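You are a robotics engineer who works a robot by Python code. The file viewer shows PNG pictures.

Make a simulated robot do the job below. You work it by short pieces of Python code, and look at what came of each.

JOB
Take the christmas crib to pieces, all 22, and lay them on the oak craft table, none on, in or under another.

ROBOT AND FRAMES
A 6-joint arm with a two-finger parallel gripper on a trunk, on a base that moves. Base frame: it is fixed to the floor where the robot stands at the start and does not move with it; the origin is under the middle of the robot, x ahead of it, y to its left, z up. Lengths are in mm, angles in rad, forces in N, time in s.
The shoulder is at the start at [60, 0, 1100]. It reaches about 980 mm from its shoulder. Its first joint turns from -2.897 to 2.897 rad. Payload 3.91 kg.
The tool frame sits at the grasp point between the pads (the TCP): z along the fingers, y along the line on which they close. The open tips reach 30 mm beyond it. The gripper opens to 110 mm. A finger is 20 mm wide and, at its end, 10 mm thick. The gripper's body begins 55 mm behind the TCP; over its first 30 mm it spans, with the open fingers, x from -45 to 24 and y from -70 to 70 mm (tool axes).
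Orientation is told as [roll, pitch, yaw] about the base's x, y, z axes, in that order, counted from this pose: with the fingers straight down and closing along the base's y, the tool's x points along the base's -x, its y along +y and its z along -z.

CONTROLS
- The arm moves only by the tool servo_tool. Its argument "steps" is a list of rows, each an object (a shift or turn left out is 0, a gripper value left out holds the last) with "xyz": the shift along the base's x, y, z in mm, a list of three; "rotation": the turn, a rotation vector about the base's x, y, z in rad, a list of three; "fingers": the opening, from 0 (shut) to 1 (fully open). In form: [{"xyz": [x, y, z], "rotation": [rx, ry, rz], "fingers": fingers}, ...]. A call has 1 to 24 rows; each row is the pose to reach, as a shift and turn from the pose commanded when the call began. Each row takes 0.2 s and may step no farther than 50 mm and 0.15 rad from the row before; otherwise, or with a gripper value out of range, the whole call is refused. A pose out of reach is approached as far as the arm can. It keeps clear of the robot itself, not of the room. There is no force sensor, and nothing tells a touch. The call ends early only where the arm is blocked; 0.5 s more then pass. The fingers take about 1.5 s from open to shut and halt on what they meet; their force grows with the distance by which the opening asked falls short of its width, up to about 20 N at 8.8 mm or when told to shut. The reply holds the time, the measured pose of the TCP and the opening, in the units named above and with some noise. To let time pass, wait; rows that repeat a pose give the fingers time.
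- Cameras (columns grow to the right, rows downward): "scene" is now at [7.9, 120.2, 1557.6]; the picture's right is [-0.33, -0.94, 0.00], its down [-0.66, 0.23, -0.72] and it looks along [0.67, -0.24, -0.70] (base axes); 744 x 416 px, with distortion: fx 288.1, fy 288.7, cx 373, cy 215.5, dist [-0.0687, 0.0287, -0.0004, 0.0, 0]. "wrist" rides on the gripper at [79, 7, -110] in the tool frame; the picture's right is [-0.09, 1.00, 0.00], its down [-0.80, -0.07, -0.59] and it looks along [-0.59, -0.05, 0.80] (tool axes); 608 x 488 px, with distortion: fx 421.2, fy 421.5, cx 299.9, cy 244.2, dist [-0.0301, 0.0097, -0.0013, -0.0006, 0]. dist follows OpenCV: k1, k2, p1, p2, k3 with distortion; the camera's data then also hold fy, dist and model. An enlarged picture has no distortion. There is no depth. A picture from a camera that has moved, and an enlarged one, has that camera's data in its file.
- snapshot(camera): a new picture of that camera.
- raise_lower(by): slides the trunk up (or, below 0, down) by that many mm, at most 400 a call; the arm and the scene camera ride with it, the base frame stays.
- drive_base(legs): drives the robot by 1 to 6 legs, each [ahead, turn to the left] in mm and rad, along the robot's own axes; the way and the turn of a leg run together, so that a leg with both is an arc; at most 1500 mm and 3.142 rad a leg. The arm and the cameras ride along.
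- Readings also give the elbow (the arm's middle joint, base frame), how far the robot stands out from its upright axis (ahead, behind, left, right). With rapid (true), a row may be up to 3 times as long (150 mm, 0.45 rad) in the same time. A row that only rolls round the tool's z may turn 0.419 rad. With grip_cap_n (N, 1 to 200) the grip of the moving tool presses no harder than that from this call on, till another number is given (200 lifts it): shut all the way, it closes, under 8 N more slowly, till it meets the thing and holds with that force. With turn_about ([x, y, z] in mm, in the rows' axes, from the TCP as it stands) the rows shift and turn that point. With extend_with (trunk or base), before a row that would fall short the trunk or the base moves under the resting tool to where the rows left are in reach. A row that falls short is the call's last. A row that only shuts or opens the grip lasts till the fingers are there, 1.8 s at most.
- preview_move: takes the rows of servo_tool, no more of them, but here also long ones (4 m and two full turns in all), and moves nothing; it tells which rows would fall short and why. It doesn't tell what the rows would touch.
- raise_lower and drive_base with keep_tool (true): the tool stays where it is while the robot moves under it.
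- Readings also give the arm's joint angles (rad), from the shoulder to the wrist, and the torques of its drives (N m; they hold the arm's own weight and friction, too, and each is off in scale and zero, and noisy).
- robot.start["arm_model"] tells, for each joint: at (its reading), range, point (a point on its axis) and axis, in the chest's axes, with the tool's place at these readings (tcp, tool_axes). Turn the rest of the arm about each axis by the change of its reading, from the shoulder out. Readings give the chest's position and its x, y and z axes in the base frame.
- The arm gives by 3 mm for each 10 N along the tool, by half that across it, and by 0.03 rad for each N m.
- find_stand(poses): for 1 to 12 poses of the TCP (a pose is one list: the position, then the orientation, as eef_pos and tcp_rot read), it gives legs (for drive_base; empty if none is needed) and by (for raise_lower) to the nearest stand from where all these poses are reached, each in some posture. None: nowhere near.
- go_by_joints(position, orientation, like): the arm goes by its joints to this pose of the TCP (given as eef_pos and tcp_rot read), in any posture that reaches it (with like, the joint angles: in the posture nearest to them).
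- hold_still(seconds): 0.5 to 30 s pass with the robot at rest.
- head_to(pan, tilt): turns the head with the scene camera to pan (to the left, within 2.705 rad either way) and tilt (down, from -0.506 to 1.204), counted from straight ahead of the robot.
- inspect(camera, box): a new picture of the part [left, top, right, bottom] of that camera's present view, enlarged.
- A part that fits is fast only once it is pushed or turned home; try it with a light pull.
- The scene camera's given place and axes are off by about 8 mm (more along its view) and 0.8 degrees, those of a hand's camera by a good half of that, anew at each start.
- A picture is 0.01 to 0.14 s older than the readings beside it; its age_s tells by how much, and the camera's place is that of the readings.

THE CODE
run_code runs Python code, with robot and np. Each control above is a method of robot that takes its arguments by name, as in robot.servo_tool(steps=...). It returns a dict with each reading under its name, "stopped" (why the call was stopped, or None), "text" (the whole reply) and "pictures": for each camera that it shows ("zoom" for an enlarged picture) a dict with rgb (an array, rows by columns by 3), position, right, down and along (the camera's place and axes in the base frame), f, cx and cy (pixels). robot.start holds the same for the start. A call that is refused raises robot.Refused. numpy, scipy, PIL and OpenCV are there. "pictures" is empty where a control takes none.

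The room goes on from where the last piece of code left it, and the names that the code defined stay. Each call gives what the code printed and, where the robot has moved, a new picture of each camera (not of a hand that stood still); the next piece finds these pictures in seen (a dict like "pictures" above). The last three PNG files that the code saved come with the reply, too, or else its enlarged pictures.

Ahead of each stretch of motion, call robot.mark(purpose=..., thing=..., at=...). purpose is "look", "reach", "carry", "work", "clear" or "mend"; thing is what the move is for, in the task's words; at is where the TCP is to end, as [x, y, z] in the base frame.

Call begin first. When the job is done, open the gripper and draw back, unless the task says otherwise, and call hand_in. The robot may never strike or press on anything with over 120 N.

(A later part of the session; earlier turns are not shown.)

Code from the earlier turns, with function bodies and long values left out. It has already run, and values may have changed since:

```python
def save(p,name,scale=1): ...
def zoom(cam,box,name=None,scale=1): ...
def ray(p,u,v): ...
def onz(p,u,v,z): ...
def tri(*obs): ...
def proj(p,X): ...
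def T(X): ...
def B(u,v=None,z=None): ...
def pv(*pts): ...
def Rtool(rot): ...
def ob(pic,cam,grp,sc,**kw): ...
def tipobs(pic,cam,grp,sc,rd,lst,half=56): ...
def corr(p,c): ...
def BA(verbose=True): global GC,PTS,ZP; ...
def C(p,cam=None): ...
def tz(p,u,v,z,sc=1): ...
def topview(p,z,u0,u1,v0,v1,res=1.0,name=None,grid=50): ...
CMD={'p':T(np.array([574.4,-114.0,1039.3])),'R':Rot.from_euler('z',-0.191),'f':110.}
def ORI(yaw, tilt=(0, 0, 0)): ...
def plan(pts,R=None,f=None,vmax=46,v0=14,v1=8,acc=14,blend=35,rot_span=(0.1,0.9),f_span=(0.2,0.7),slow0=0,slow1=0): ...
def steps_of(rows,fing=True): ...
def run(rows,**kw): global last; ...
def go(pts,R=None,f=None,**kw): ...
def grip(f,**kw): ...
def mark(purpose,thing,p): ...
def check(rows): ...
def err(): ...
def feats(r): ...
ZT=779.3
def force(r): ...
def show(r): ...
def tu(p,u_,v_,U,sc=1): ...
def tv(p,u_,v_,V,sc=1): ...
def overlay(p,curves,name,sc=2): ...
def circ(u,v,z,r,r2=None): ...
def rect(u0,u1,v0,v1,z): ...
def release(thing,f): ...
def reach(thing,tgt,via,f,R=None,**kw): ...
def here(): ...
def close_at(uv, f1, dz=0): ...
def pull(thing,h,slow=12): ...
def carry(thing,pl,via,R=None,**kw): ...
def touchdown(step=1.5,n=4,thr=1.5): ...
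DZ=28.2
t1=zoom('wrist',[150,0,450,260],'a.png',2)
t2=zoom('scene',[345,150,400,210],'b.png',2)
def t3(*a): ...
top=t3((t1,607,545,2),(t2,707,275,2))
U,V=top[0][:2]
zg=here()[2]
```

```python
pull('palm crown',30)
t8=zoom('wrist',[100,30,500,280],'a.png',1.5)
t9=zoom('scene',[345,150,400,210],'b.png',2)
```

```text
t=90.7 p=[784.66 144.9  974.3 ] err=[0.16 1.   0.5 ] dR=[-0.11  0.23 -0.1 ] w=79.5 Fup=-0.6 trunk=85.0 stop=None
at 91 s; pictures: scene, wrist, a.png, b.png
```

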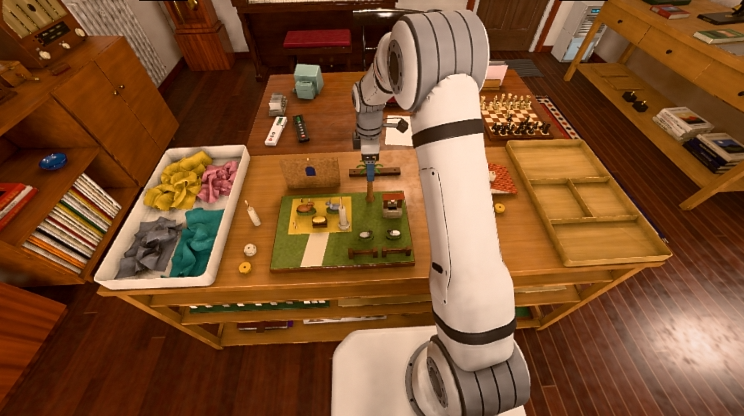

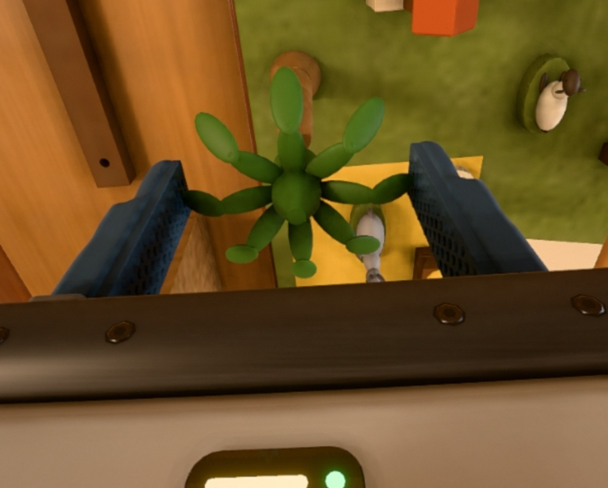

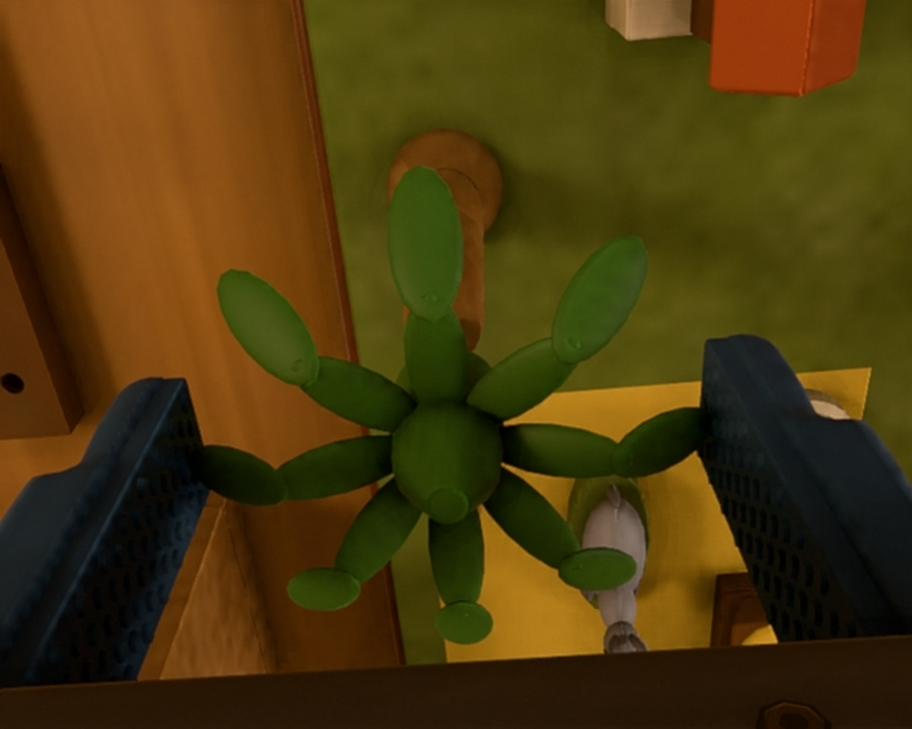

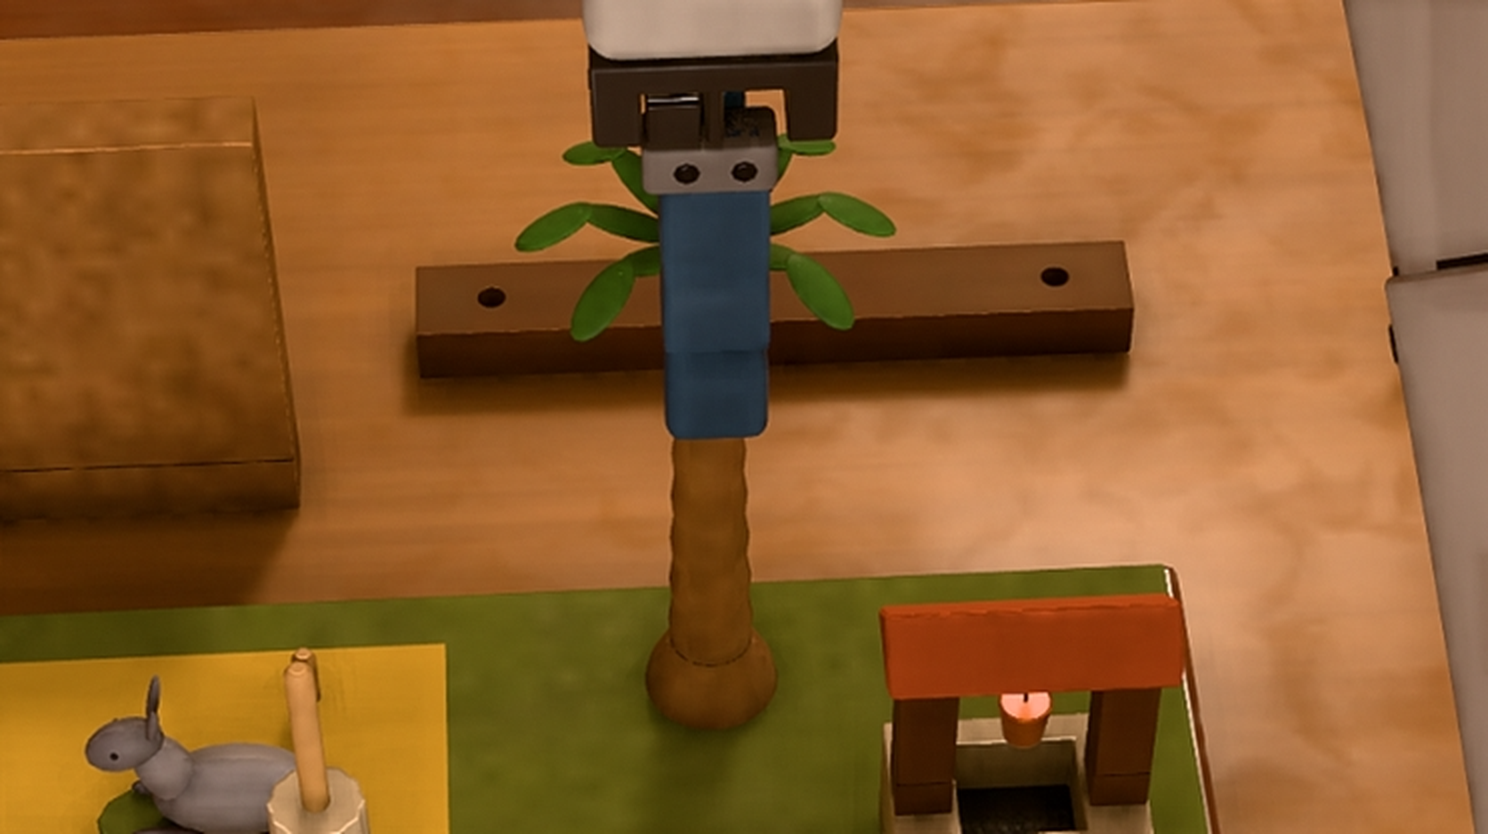

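```python
ok=carry('palm crown',(828,-75,ZT+zg-907.5-1.2),[(815,0,972),(828,-75,890)],blend=45,vmax=38)
u1=zoom('wrist',[100,30,500,280],'a.png',1.5)
u2=zoom('scene',[345,160,420,225],'b.png',2)
```

```text
t=93.4 p=[828.85 -74.3  816.7 ] err=[0.85 0.7  2.3 ] dR=[-0.11  0.23 -0.1 ] w=79.5 Fup=2.0 trunk=85.0 stop=None
down True z 816.7
at 93 s; pictures: scene, wrist, a.png, b.png
```

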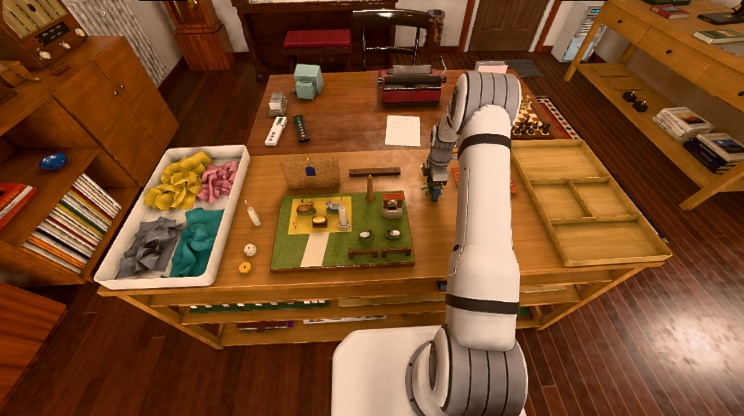

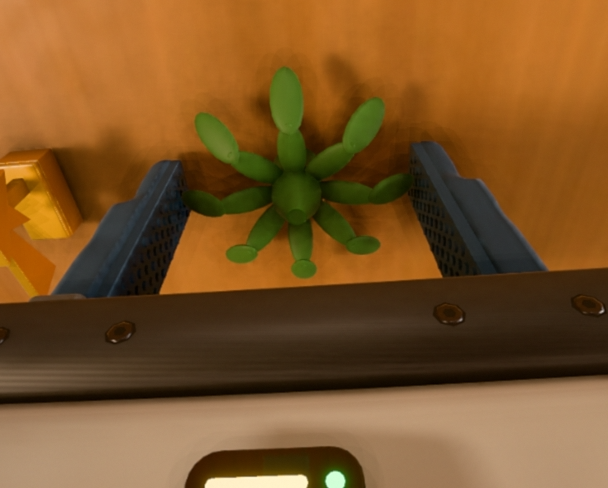

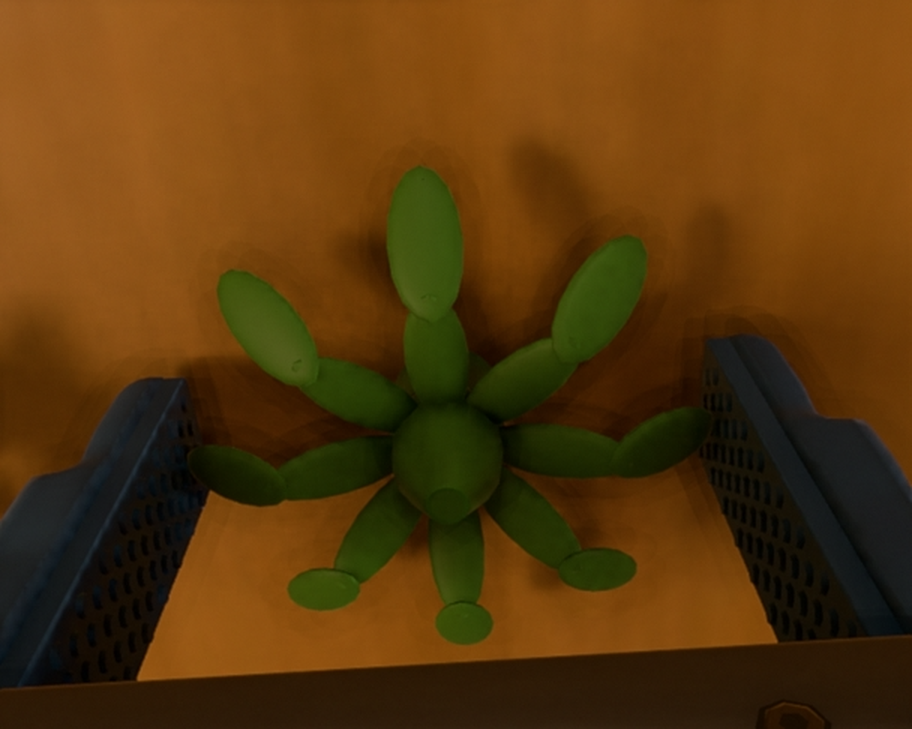

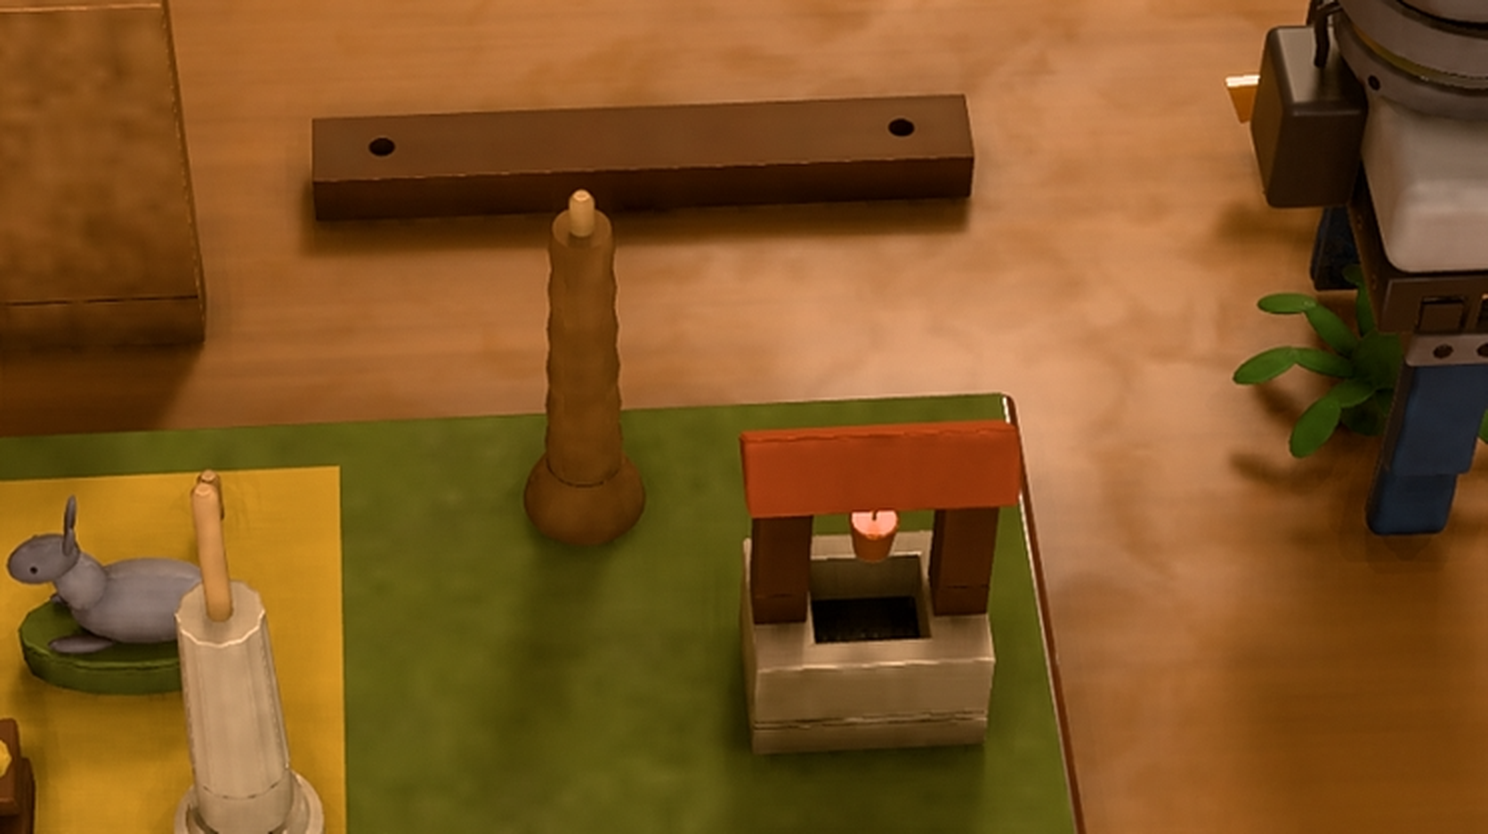

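```python
mark('clear','palm crown',CMD['p']+[0,0,60]); grip(96,grip_cap_n=200)
p=CMD['p']
E=np.array([0.8,0.8,-0.4])
reach('palm trunk',(785.4,144.5,905),[p+[0,0,75],(800,40,965),(784.6,143.7,965)],f=42,blend=30,f_span=(0.22,0.6))
v1_=zoom('wrist',[170,50,430,280],'a.png',1.5)
```

```text
t=94.1 p=[829.61 -74.56 813.8 ] err=[ 1.61  0.44 -0.6 ] dR=[-0.11  0.23 -0.1 ] w=95.7 Fup=0.2 trunk=85.0 stop=None
t=96.6 p=[785.68 144.89 904.  ] err=[ 1.08  1.19 -1.4 ] dR=[-0.11  0.23 -0.1 ] w=42.1 Fup=0.2 trunk=85.0 stop=None
at 97 s; pictures: scene, wrist, a.png
```

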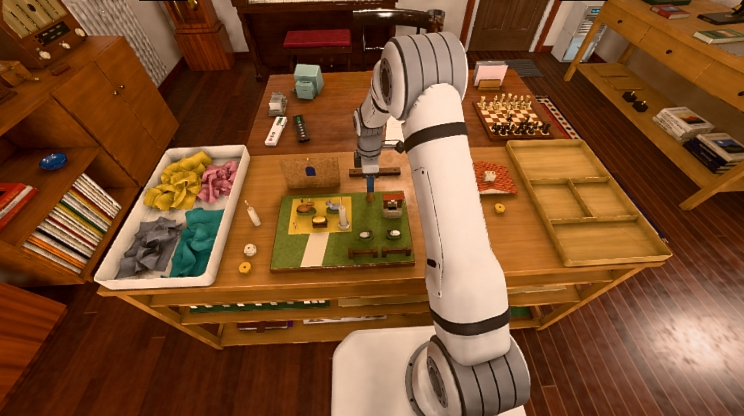

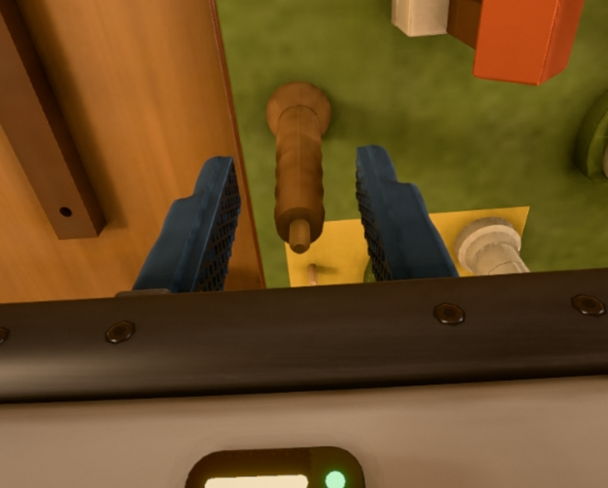

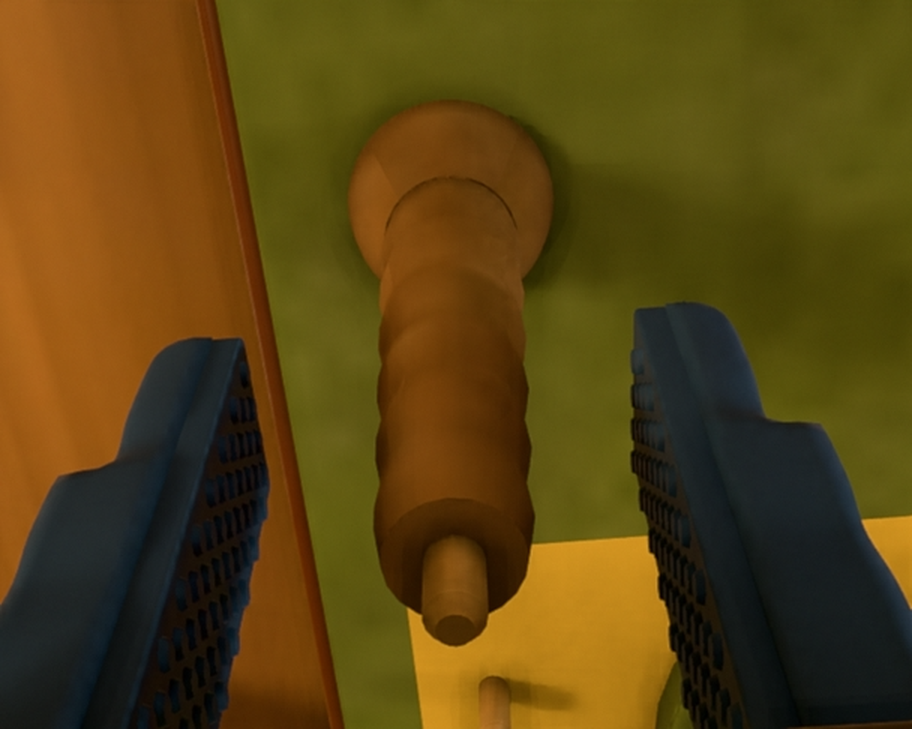

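```python
grip(0); zg=here()[2]
pull('palm trunk',32)
v2_=zoom('scene',[345,160,420,225],'b.png',2)
v3_=zoom('wrist',[330,0,600,200],'a.png',1.5)
```

```text
t=97.9 p=[785.36 144.93 904.4 ] err=[ 0.76  1.23 -1.  ] dR=[-0.11  0.23 -0.1 ] w=15.6 Fup=-0.2 trunk=85.0 stop=None
t=99.5 p=[785.45 143.93 938.  ] err=[0.85 0.23 0.6 ] dR=[-0.11  0.23 -0.1 ] w=15.5 Fup=-0.0 trunk=85.0 stop=None
at 99 s; pictures: scene, wrist, b.png, a.png
```

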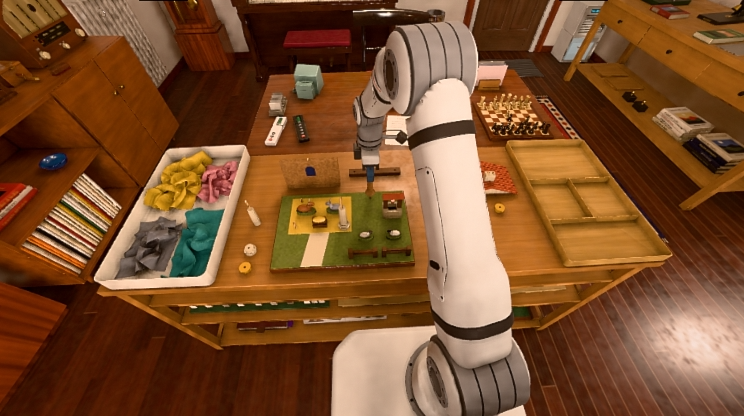

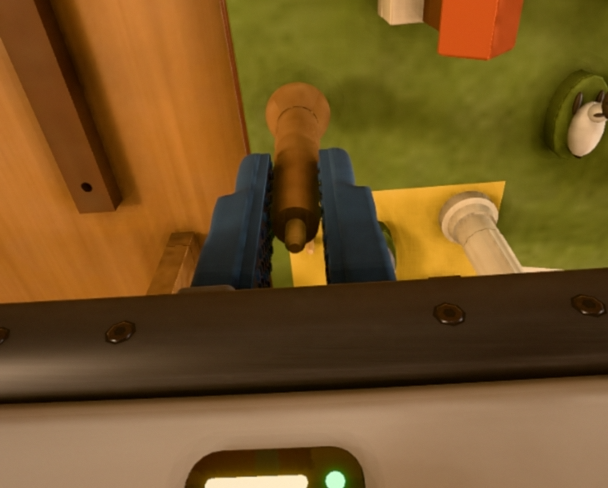

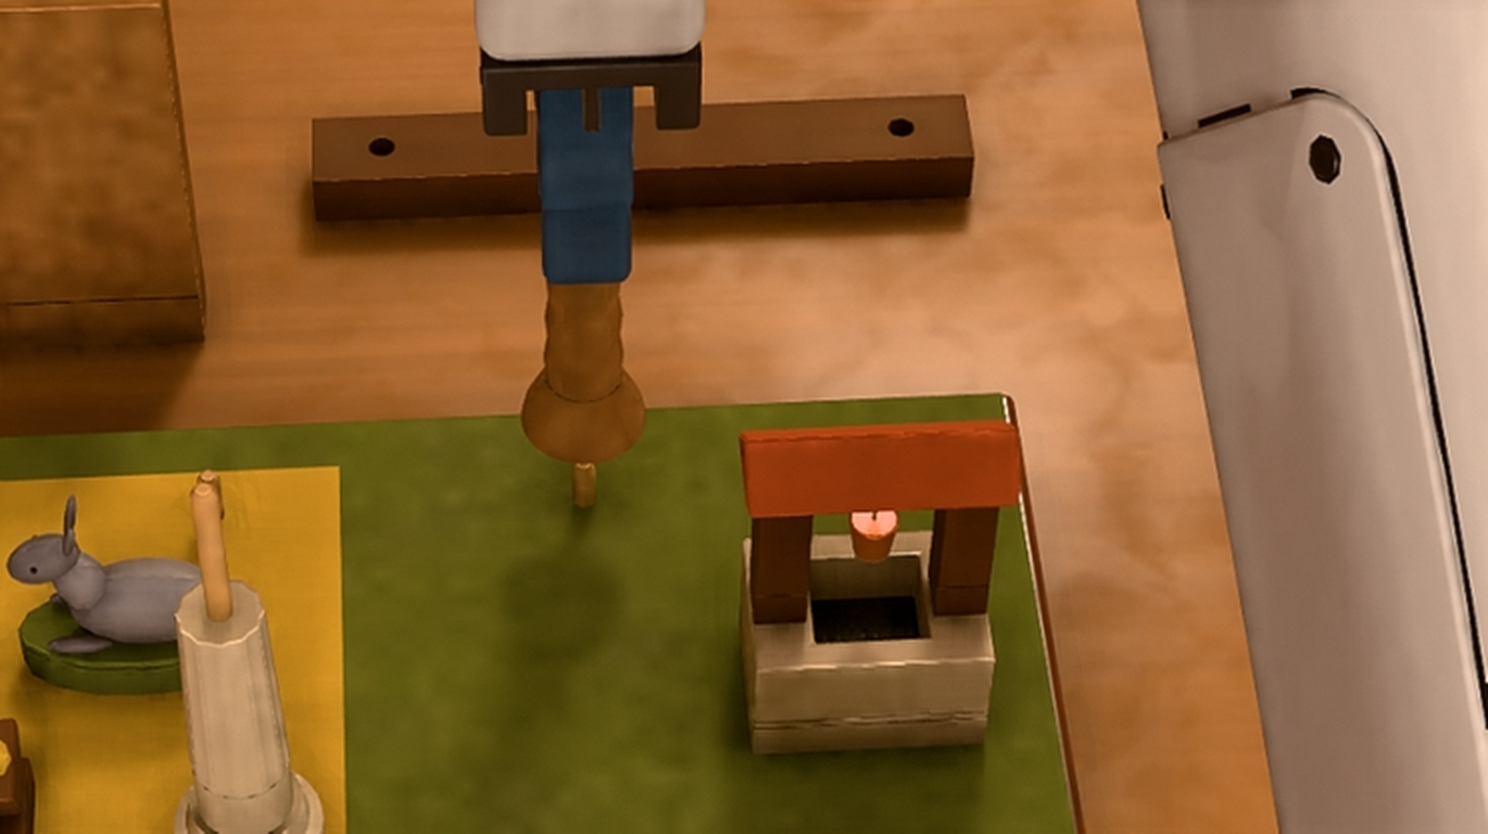

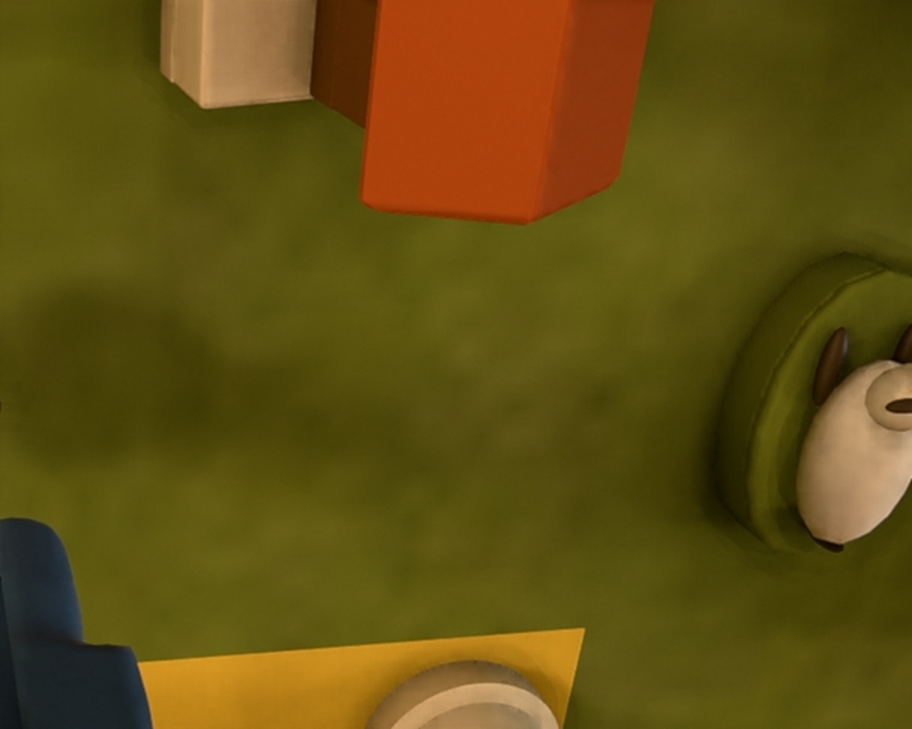

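```python
ok=carry('palm trunk',(868,90,zg-DZ-1.4),[(868,90,940)],blend=30,vmax=30,v0=8,acc=9)
assert ok
release('palm trunk',44)
p=CMD['p']
E=np.array([0.6,0.6,-0.4])
reach('right column',(679.8,230.7,899),[p+[0,0,95],(679.2,230.1,1000)],f=46,blend=35)
w2_=zoom('wrist',[170,50,430,280],'a.png',1.5)
```

```text
t=101.4 p=[867.61  91.1  876.7 ] err=[-0.39  1.1   1.9 ] dR=[-0.11 -0.29 -0.16] w=15.5 Fup=4.0 trunk=85.0 stop=None
down True z 876.7
t=102.2 p=[868.44  92.07 874.6 ] err=[ 0.44  2.07 -0.2 ] dR=[-0.06  0.17 -0.1 ] w=43.5 Fup=-0.7 trunk=85.0 stop=None
t=105.0 p=[680.41 231.06 899.5 ] err=[1.21 0.96 0.1 ] dR=[ 0.29 -0.   -0.22] w=45.4 Fup=0.2 trunk=85.0 stop=None
at 105 s; pictures: scene, wrist, a.png
```

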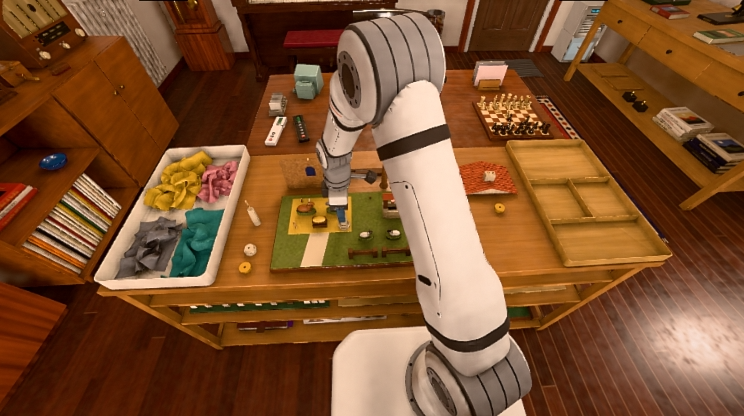

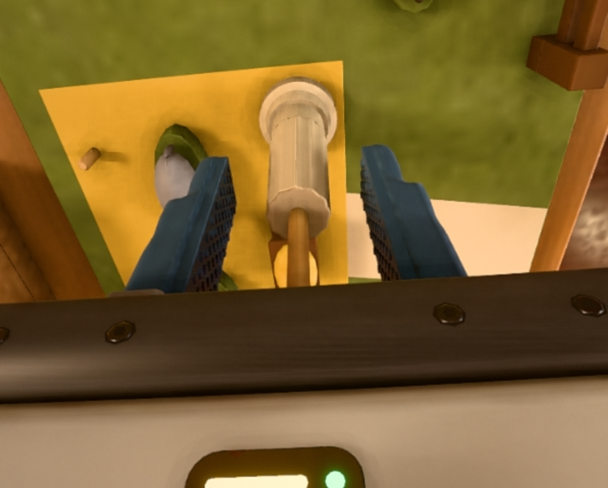

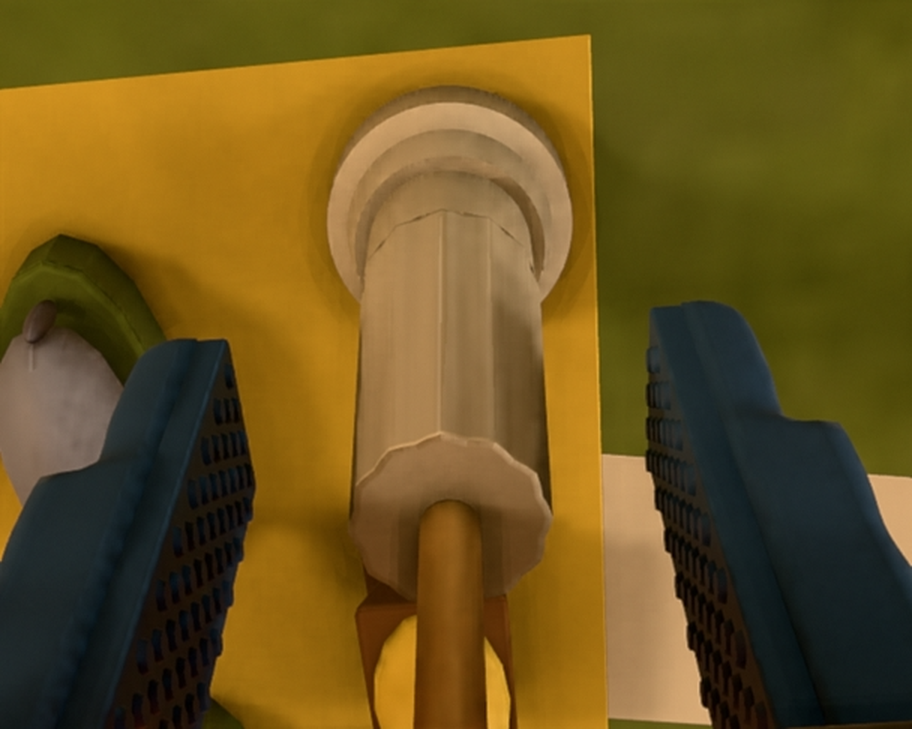

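```python
grip(0); zg=here()[2]
pull('right column',34)
x1=zoom('scene',[310,160,410,245],'b.png',1.5)
```

```text
t=105.7 p=[680.7  231.12 899.9 ] err=[1.5  1.02 0.5 ] dR=[ 0.29 -0.   -0.22] w=19.9 Fup=-0.3 trunk=85.0 stop=None
t=107.3 p=[677.66 231.04 932.9 ] err=[-1.54  0.94 -0.5 ] dR=[ 0.29 -0.   -0.22] w=19.8 Fup=-0.4 trunk=85.0 stop=None
at 107 s; pictures: scene, wrist, b.png
```

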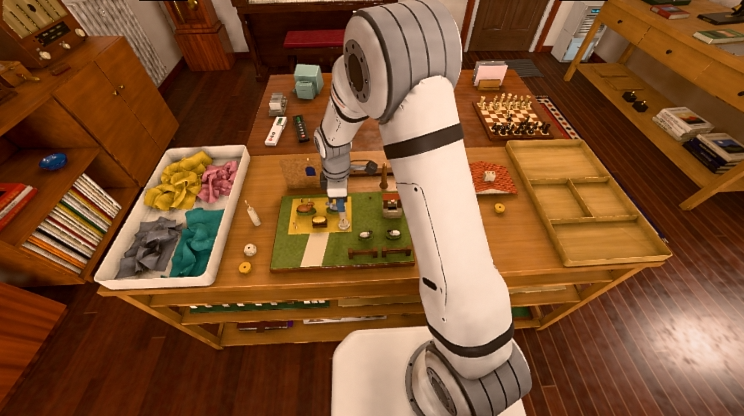

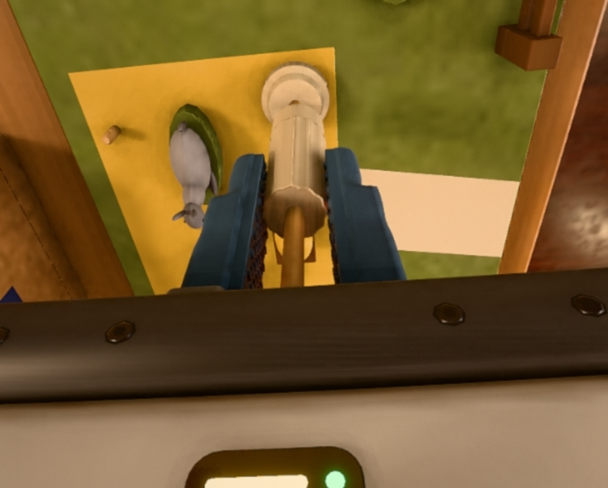

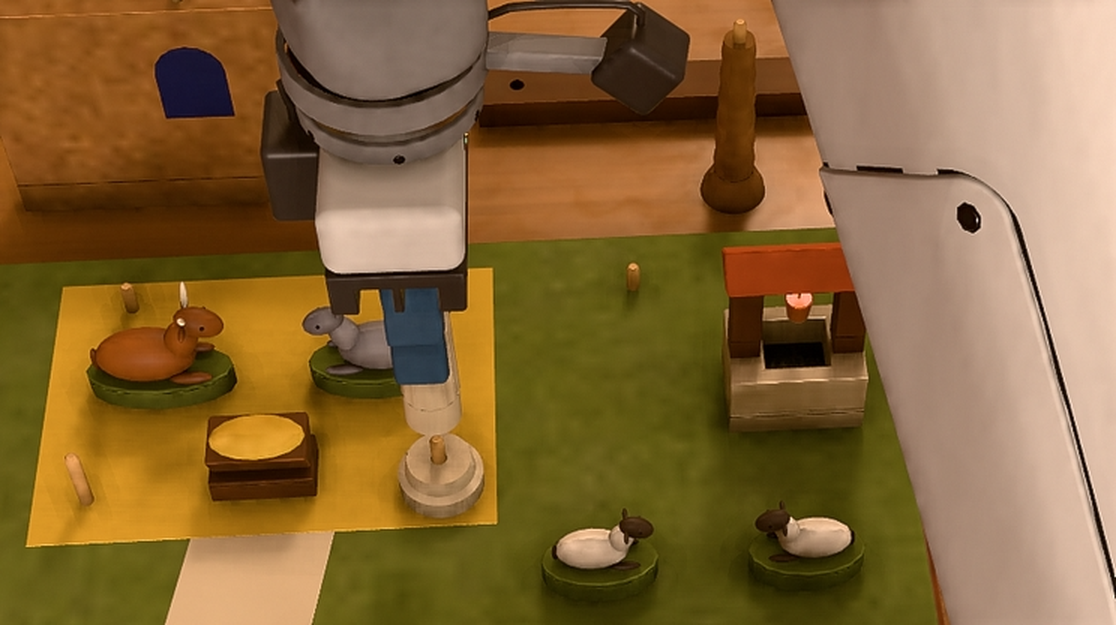

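```python
ok=carry('right column',(868,172,zg-45.5-1.4),[(760,190,942),(868,172,925)],blend=35,vmax=38)
assert ok
release('right column',46)
p=CMD['p']
reach('right plinth',(679.8,230.7,840.3),[p+[0,0,100],(760,200,950),(679.2,230.1,905)],f=48,blend=25)
x2=zoom('wrist',[170,50,430,280],'a.png',1.2)
```

```text
t=109.7 p=[867.1  173.18 854.2 ] err=[-0.9   1.18  1.2 ] dR=[ 0.17 -0.06 -0.22] w=19.8 Fup=1.9 trunk=85.0 stop=None
down True z 854.2
t=110.4 p=[867.96 172.93 853.1 ] err=[-0.04  0.93  0.1 ] dR=[ 0.17 -0.06 -0.22] w=45.7 Fup=-0.1 trunk=85.0 stop=None
t=113.2 p=[678.43 231.29 840.4 ] err=[-0.77  1.19 -0.3 ] dR=[-0.   -0.11 -0.16] w=47.8 Fup=-0.0 trunk=85.0 stop=None
at 113 s; pictures: scene, wrist, a.png
```

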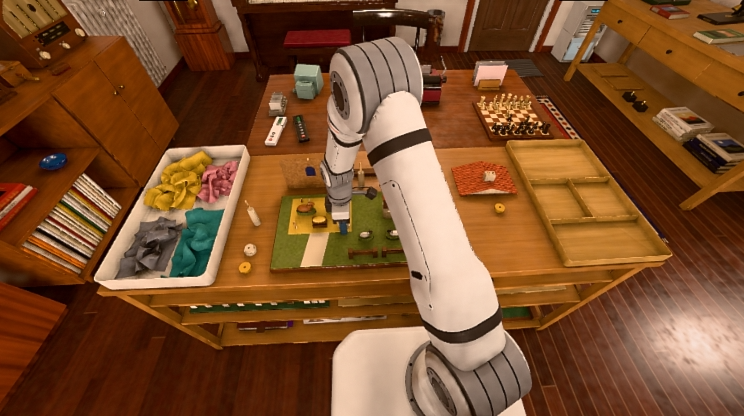

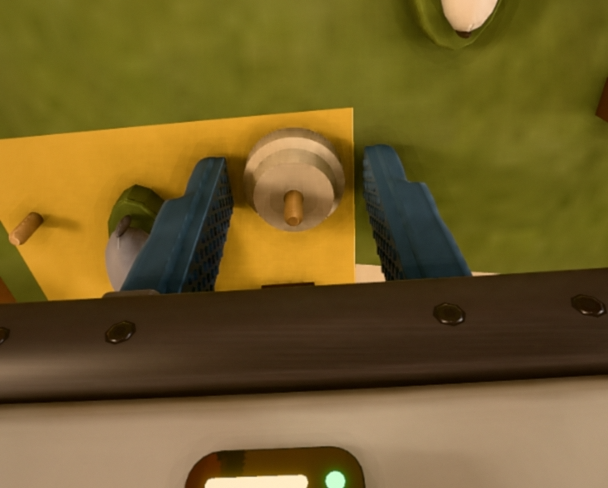

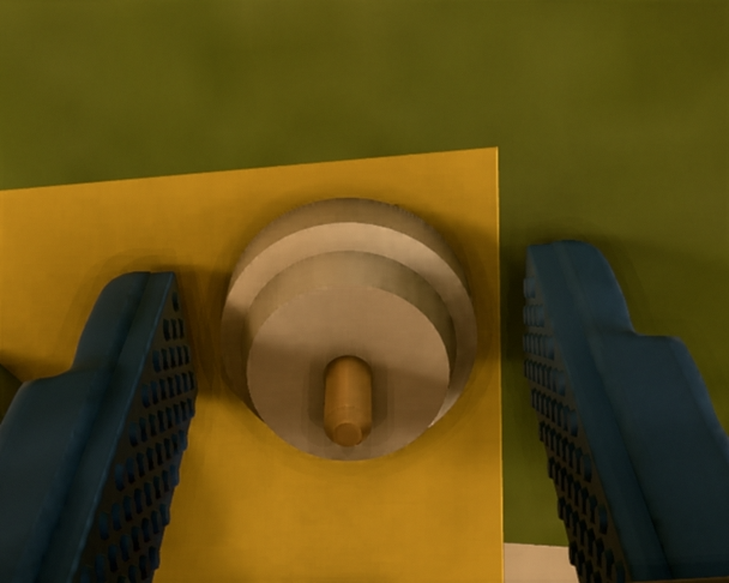

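```python
grip(0); zg=here()[2]
pull('right plinth',48,slow=7)
x3=zoom('scene',[310,160,410,245],'b.png',1.5)
```

```text
t=113.8 p=[679.75 229.2  841.5 ] err=[ 0.55 -0.9   0.8 ] dR=[ 0.06 -0.11 -0.16] w=35.0 Fup=4.6 trunk=85.0 stop=None
t=115.2 p=[679.87 232.28 888.6 ] err=[ 0.67  2.18 -0.1 ] dR=[ 0.06 -0.11 -0.16] w=35.1 Fup=0.2 trunk=85.0 stop=None
at 115 s; pictures: scene, wrist, b.png
```

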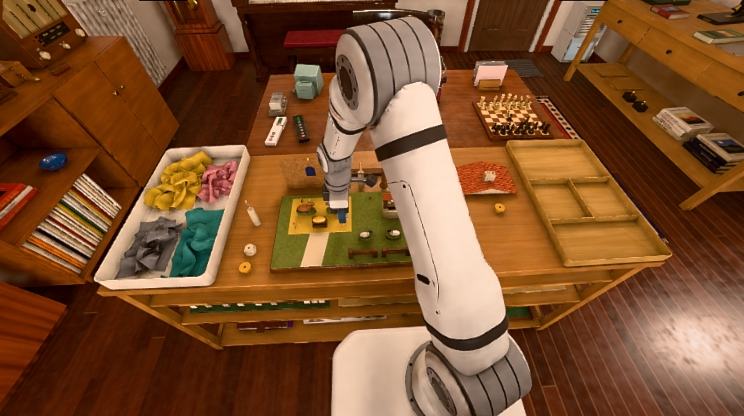

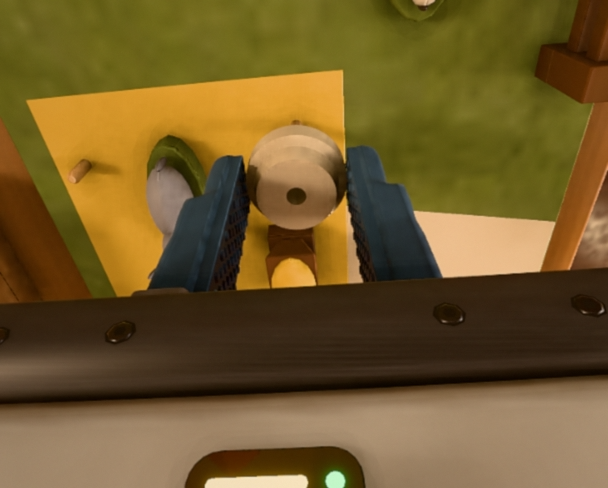

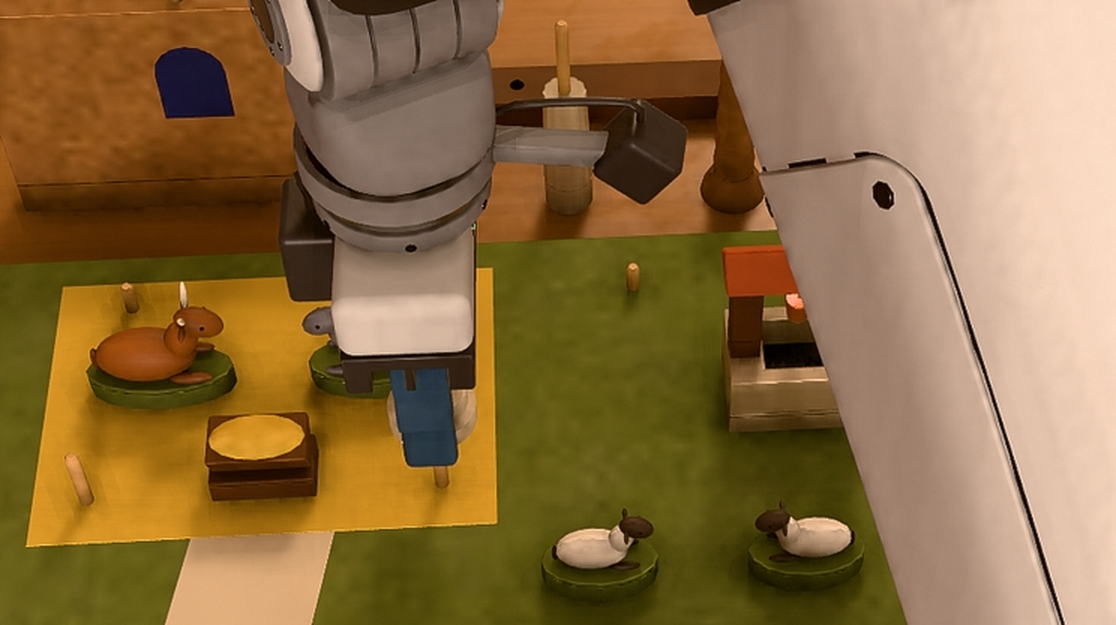

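```python
ok=carry('right plinth',(735,-218,841-DZ-1.4),[(672,170,950),(690,10,950),(735,-218,875)],blend=50)
assert ok
release('right plinth',50)
p=CMD['p']
reach('well roof',(722,78,955),[p+[0,0,55],(726,-30,950)],f=54,blend=45)
y1=zoom('wrist',[170,20,430,250],'a.png',2)
y2=zoom('scene',[372,183,412,225],'b.png',2)
```

```text
t=118.8 p=[ 736.2  -217.37  812.4 ] err=[1.2  0.63 1.  ] dR=[-0.   -0.11 -0.16] w=35.1 Fup=0.2 trunk=85.0 stop=None
t=119.2 p=[ 736.28 -217.26  812.4 ] err=[1.28 0.74 2.5 ] dR=[-0.   -0.23 -0.16] w=35.1 Fup=7.9 trunk=85.0 stop=None
down True z 812.4
t=120.0 p=[ 735.47 -218.33  810.4 ] err=[ 0.47 -0.33  0.5 ] dR=[-0.   -0.23 -0.16] w=50.2 Fup=2.0 trunk=85.0 stop=None
t=122.5 p=[721.17  76.27 954.9 ] err=[-0.23 -1.13 -0.5 ] dR=[-0.06 -0.06  0.18] w=54.2 Fup=-0.7 trunk=85.0 stop=None
at 122 s; pictures: scene, wrist, a.png, b.png
```

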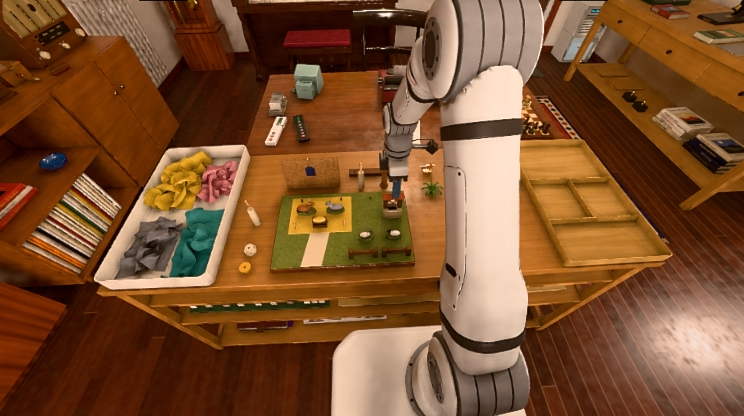

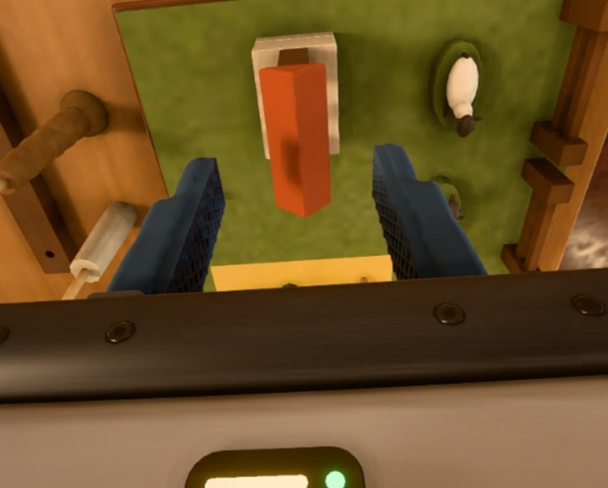

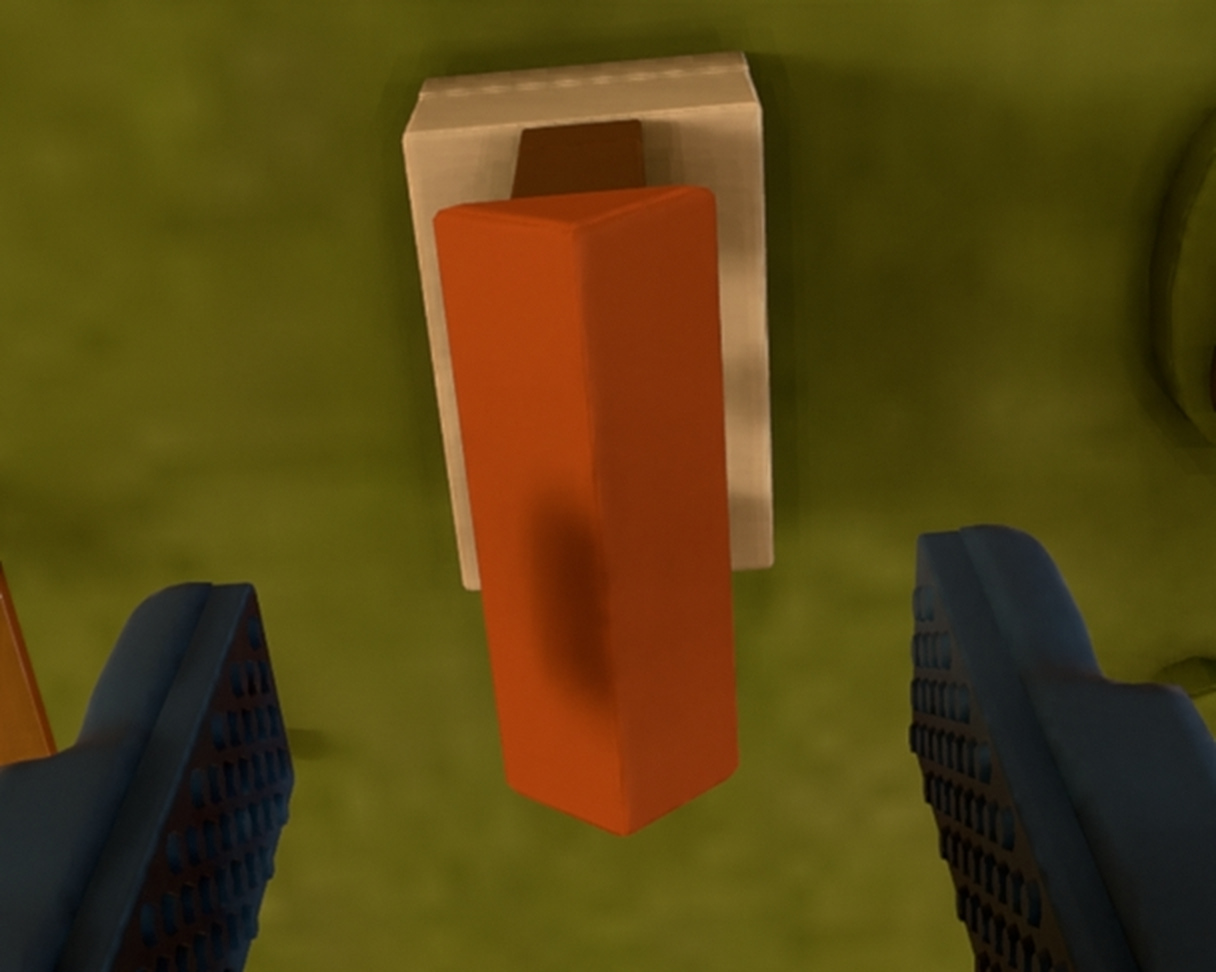

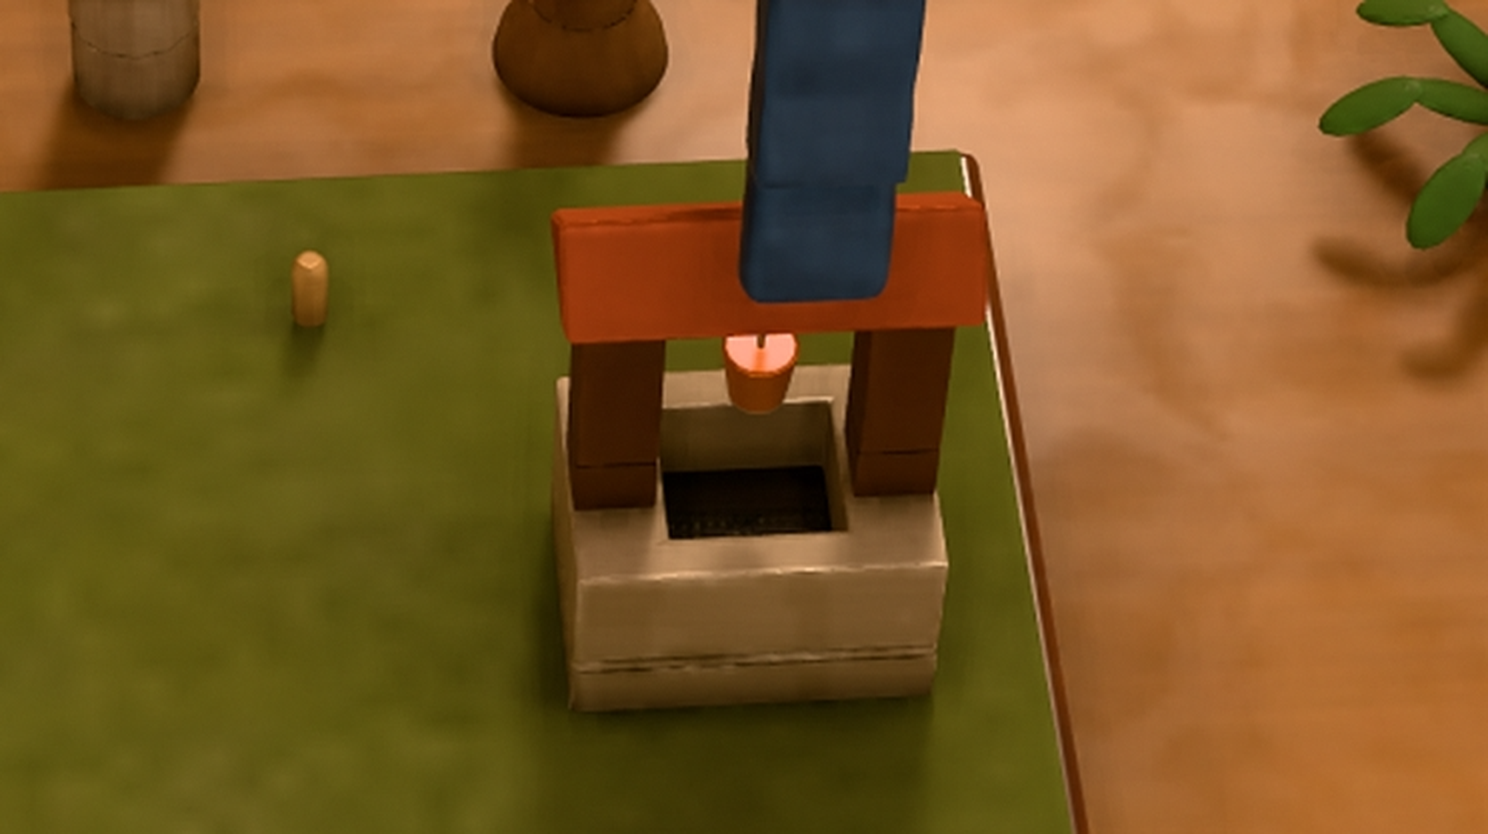

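```python
for n,a,b in [('eaveFR',(716,192),(985,323)),('eaveFL',(738,768),(568,342)),('ridgeR',(577,226),(984,203)),('ridgeL',(626,835),(553,218)),('wellFR',(762,106),(947,565)),('wellFL',(774,567),(578,581)),('wellBL',(464,589),(557,378)),('postFR',(640,120),(934,492)),('footFR',(743,52),(931,693))]:
    print(n,t3((y1,*a,2),(y2,*b,2)))
print('eaveBR',tz(y1,434,215,890,2),'eaveBL',tz(y1,506,786,890,2),'wellBR',tz(y1,403,137,840,2))
y3=zoom('wrist',[400,0,608,280],'a.png',2)
```

```text
eaveFR (array([707.87,  46.02, 889.18]), 0.36)
eaveFL (array([707.81, 108.44, 888.92]), 0.21)
ridgeR (array([720.78,  45.34, 901.38]), 0.0)
ridgeL (array([721.19, 109.47, 901.01]), 0.52)
wellFR (array([700.15,  48.68, 840.21]), 0.29)
wellFL (array([699.93, 106.19, 840.52]), 0.18)
wellBL (array([742.07, 106.47, 839.45]), 0.41)
postFR (array([714.39,  49.07, 840.62]), 0.25)
footFR (array([700.22,  48.58, 806.66]), 0.29)
eaveBR [734.39  46.19 890.  ] eaveBL [734.45 108.35 890.  ] wellBR [742.34  49.16 840.  ]
at 122 s; pictures: a.png
```

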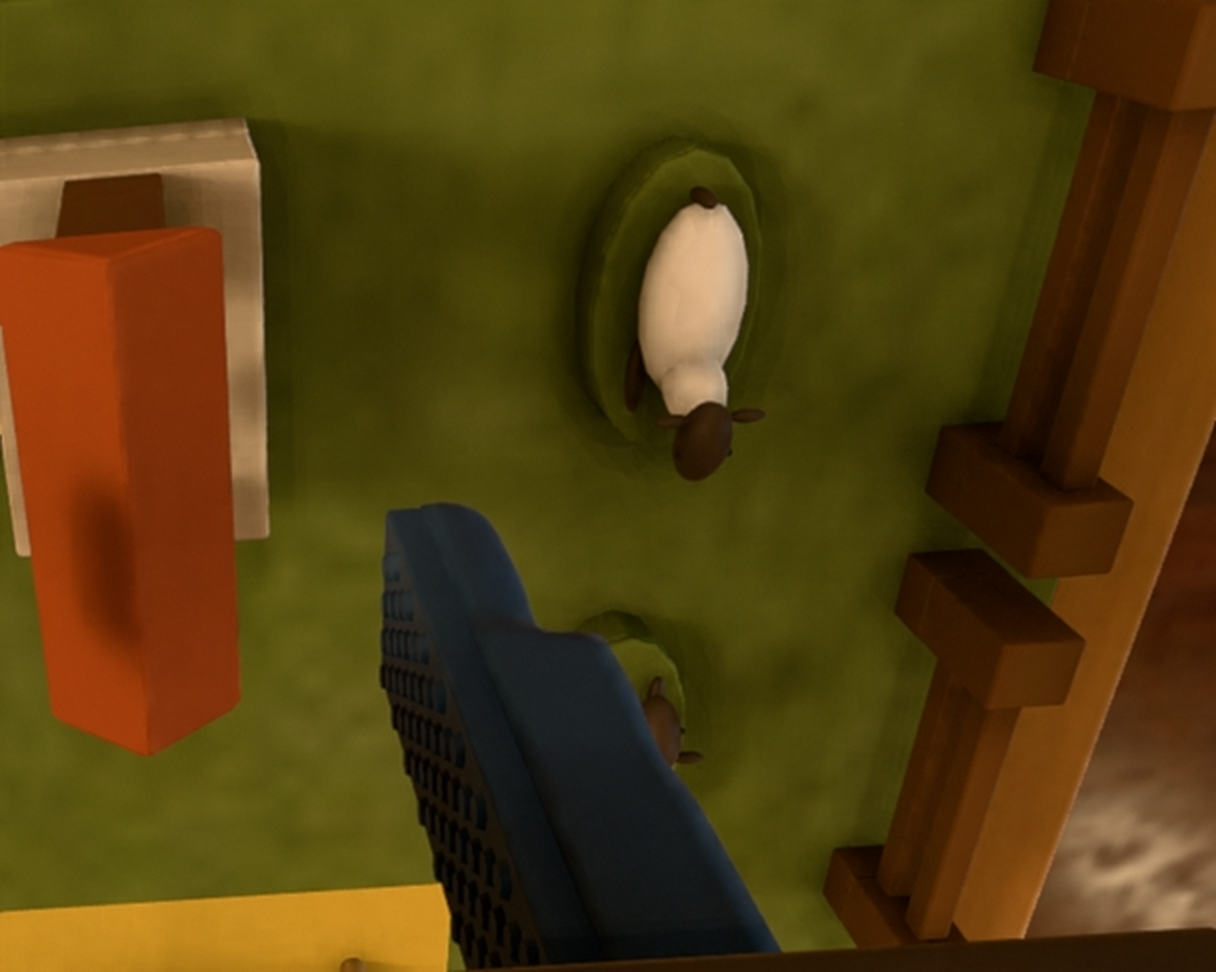

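```python
E=np.array([0.1,-0.6,-0.4])
reach('well roof',(721.1,77.4,906),[],f=44,vmax=28,v0=10)
grip(0); zg=here()[2]
pull('well roof',28)
y4=zoom('wrist',[170,20,430,270],'a.png',1.5)
y5=zoom('scene',[368,175,416,225],'b.png',2)
```

```text
t=123.6 p=[721.11  78.7  905.8 ] err=[ 0.11  0.7  -0.6 ] dR=[-0.06 -0.17  0.18] w=44.0 Fup=0.5 trunk=85.0 stop=None
t=124.3 p=[721.35  78.55 905.6 ] err=[ 0.35  0.55 -0.8 ] dR=[-0.06 -0.06  0.18] w=26.9 Fup=-0.4 trunk=85.0 stop=None
t=125.8 p=[721.02  79.2  934.8 ] err=[0.02 1.2  0.4 ] dR=[-0.06 -0.06  0.18] w=26.9 Fup=-0.6 trunk=85.0 stop=None
at 126 s; pictures: scene, wrist, a.png, b.png
```

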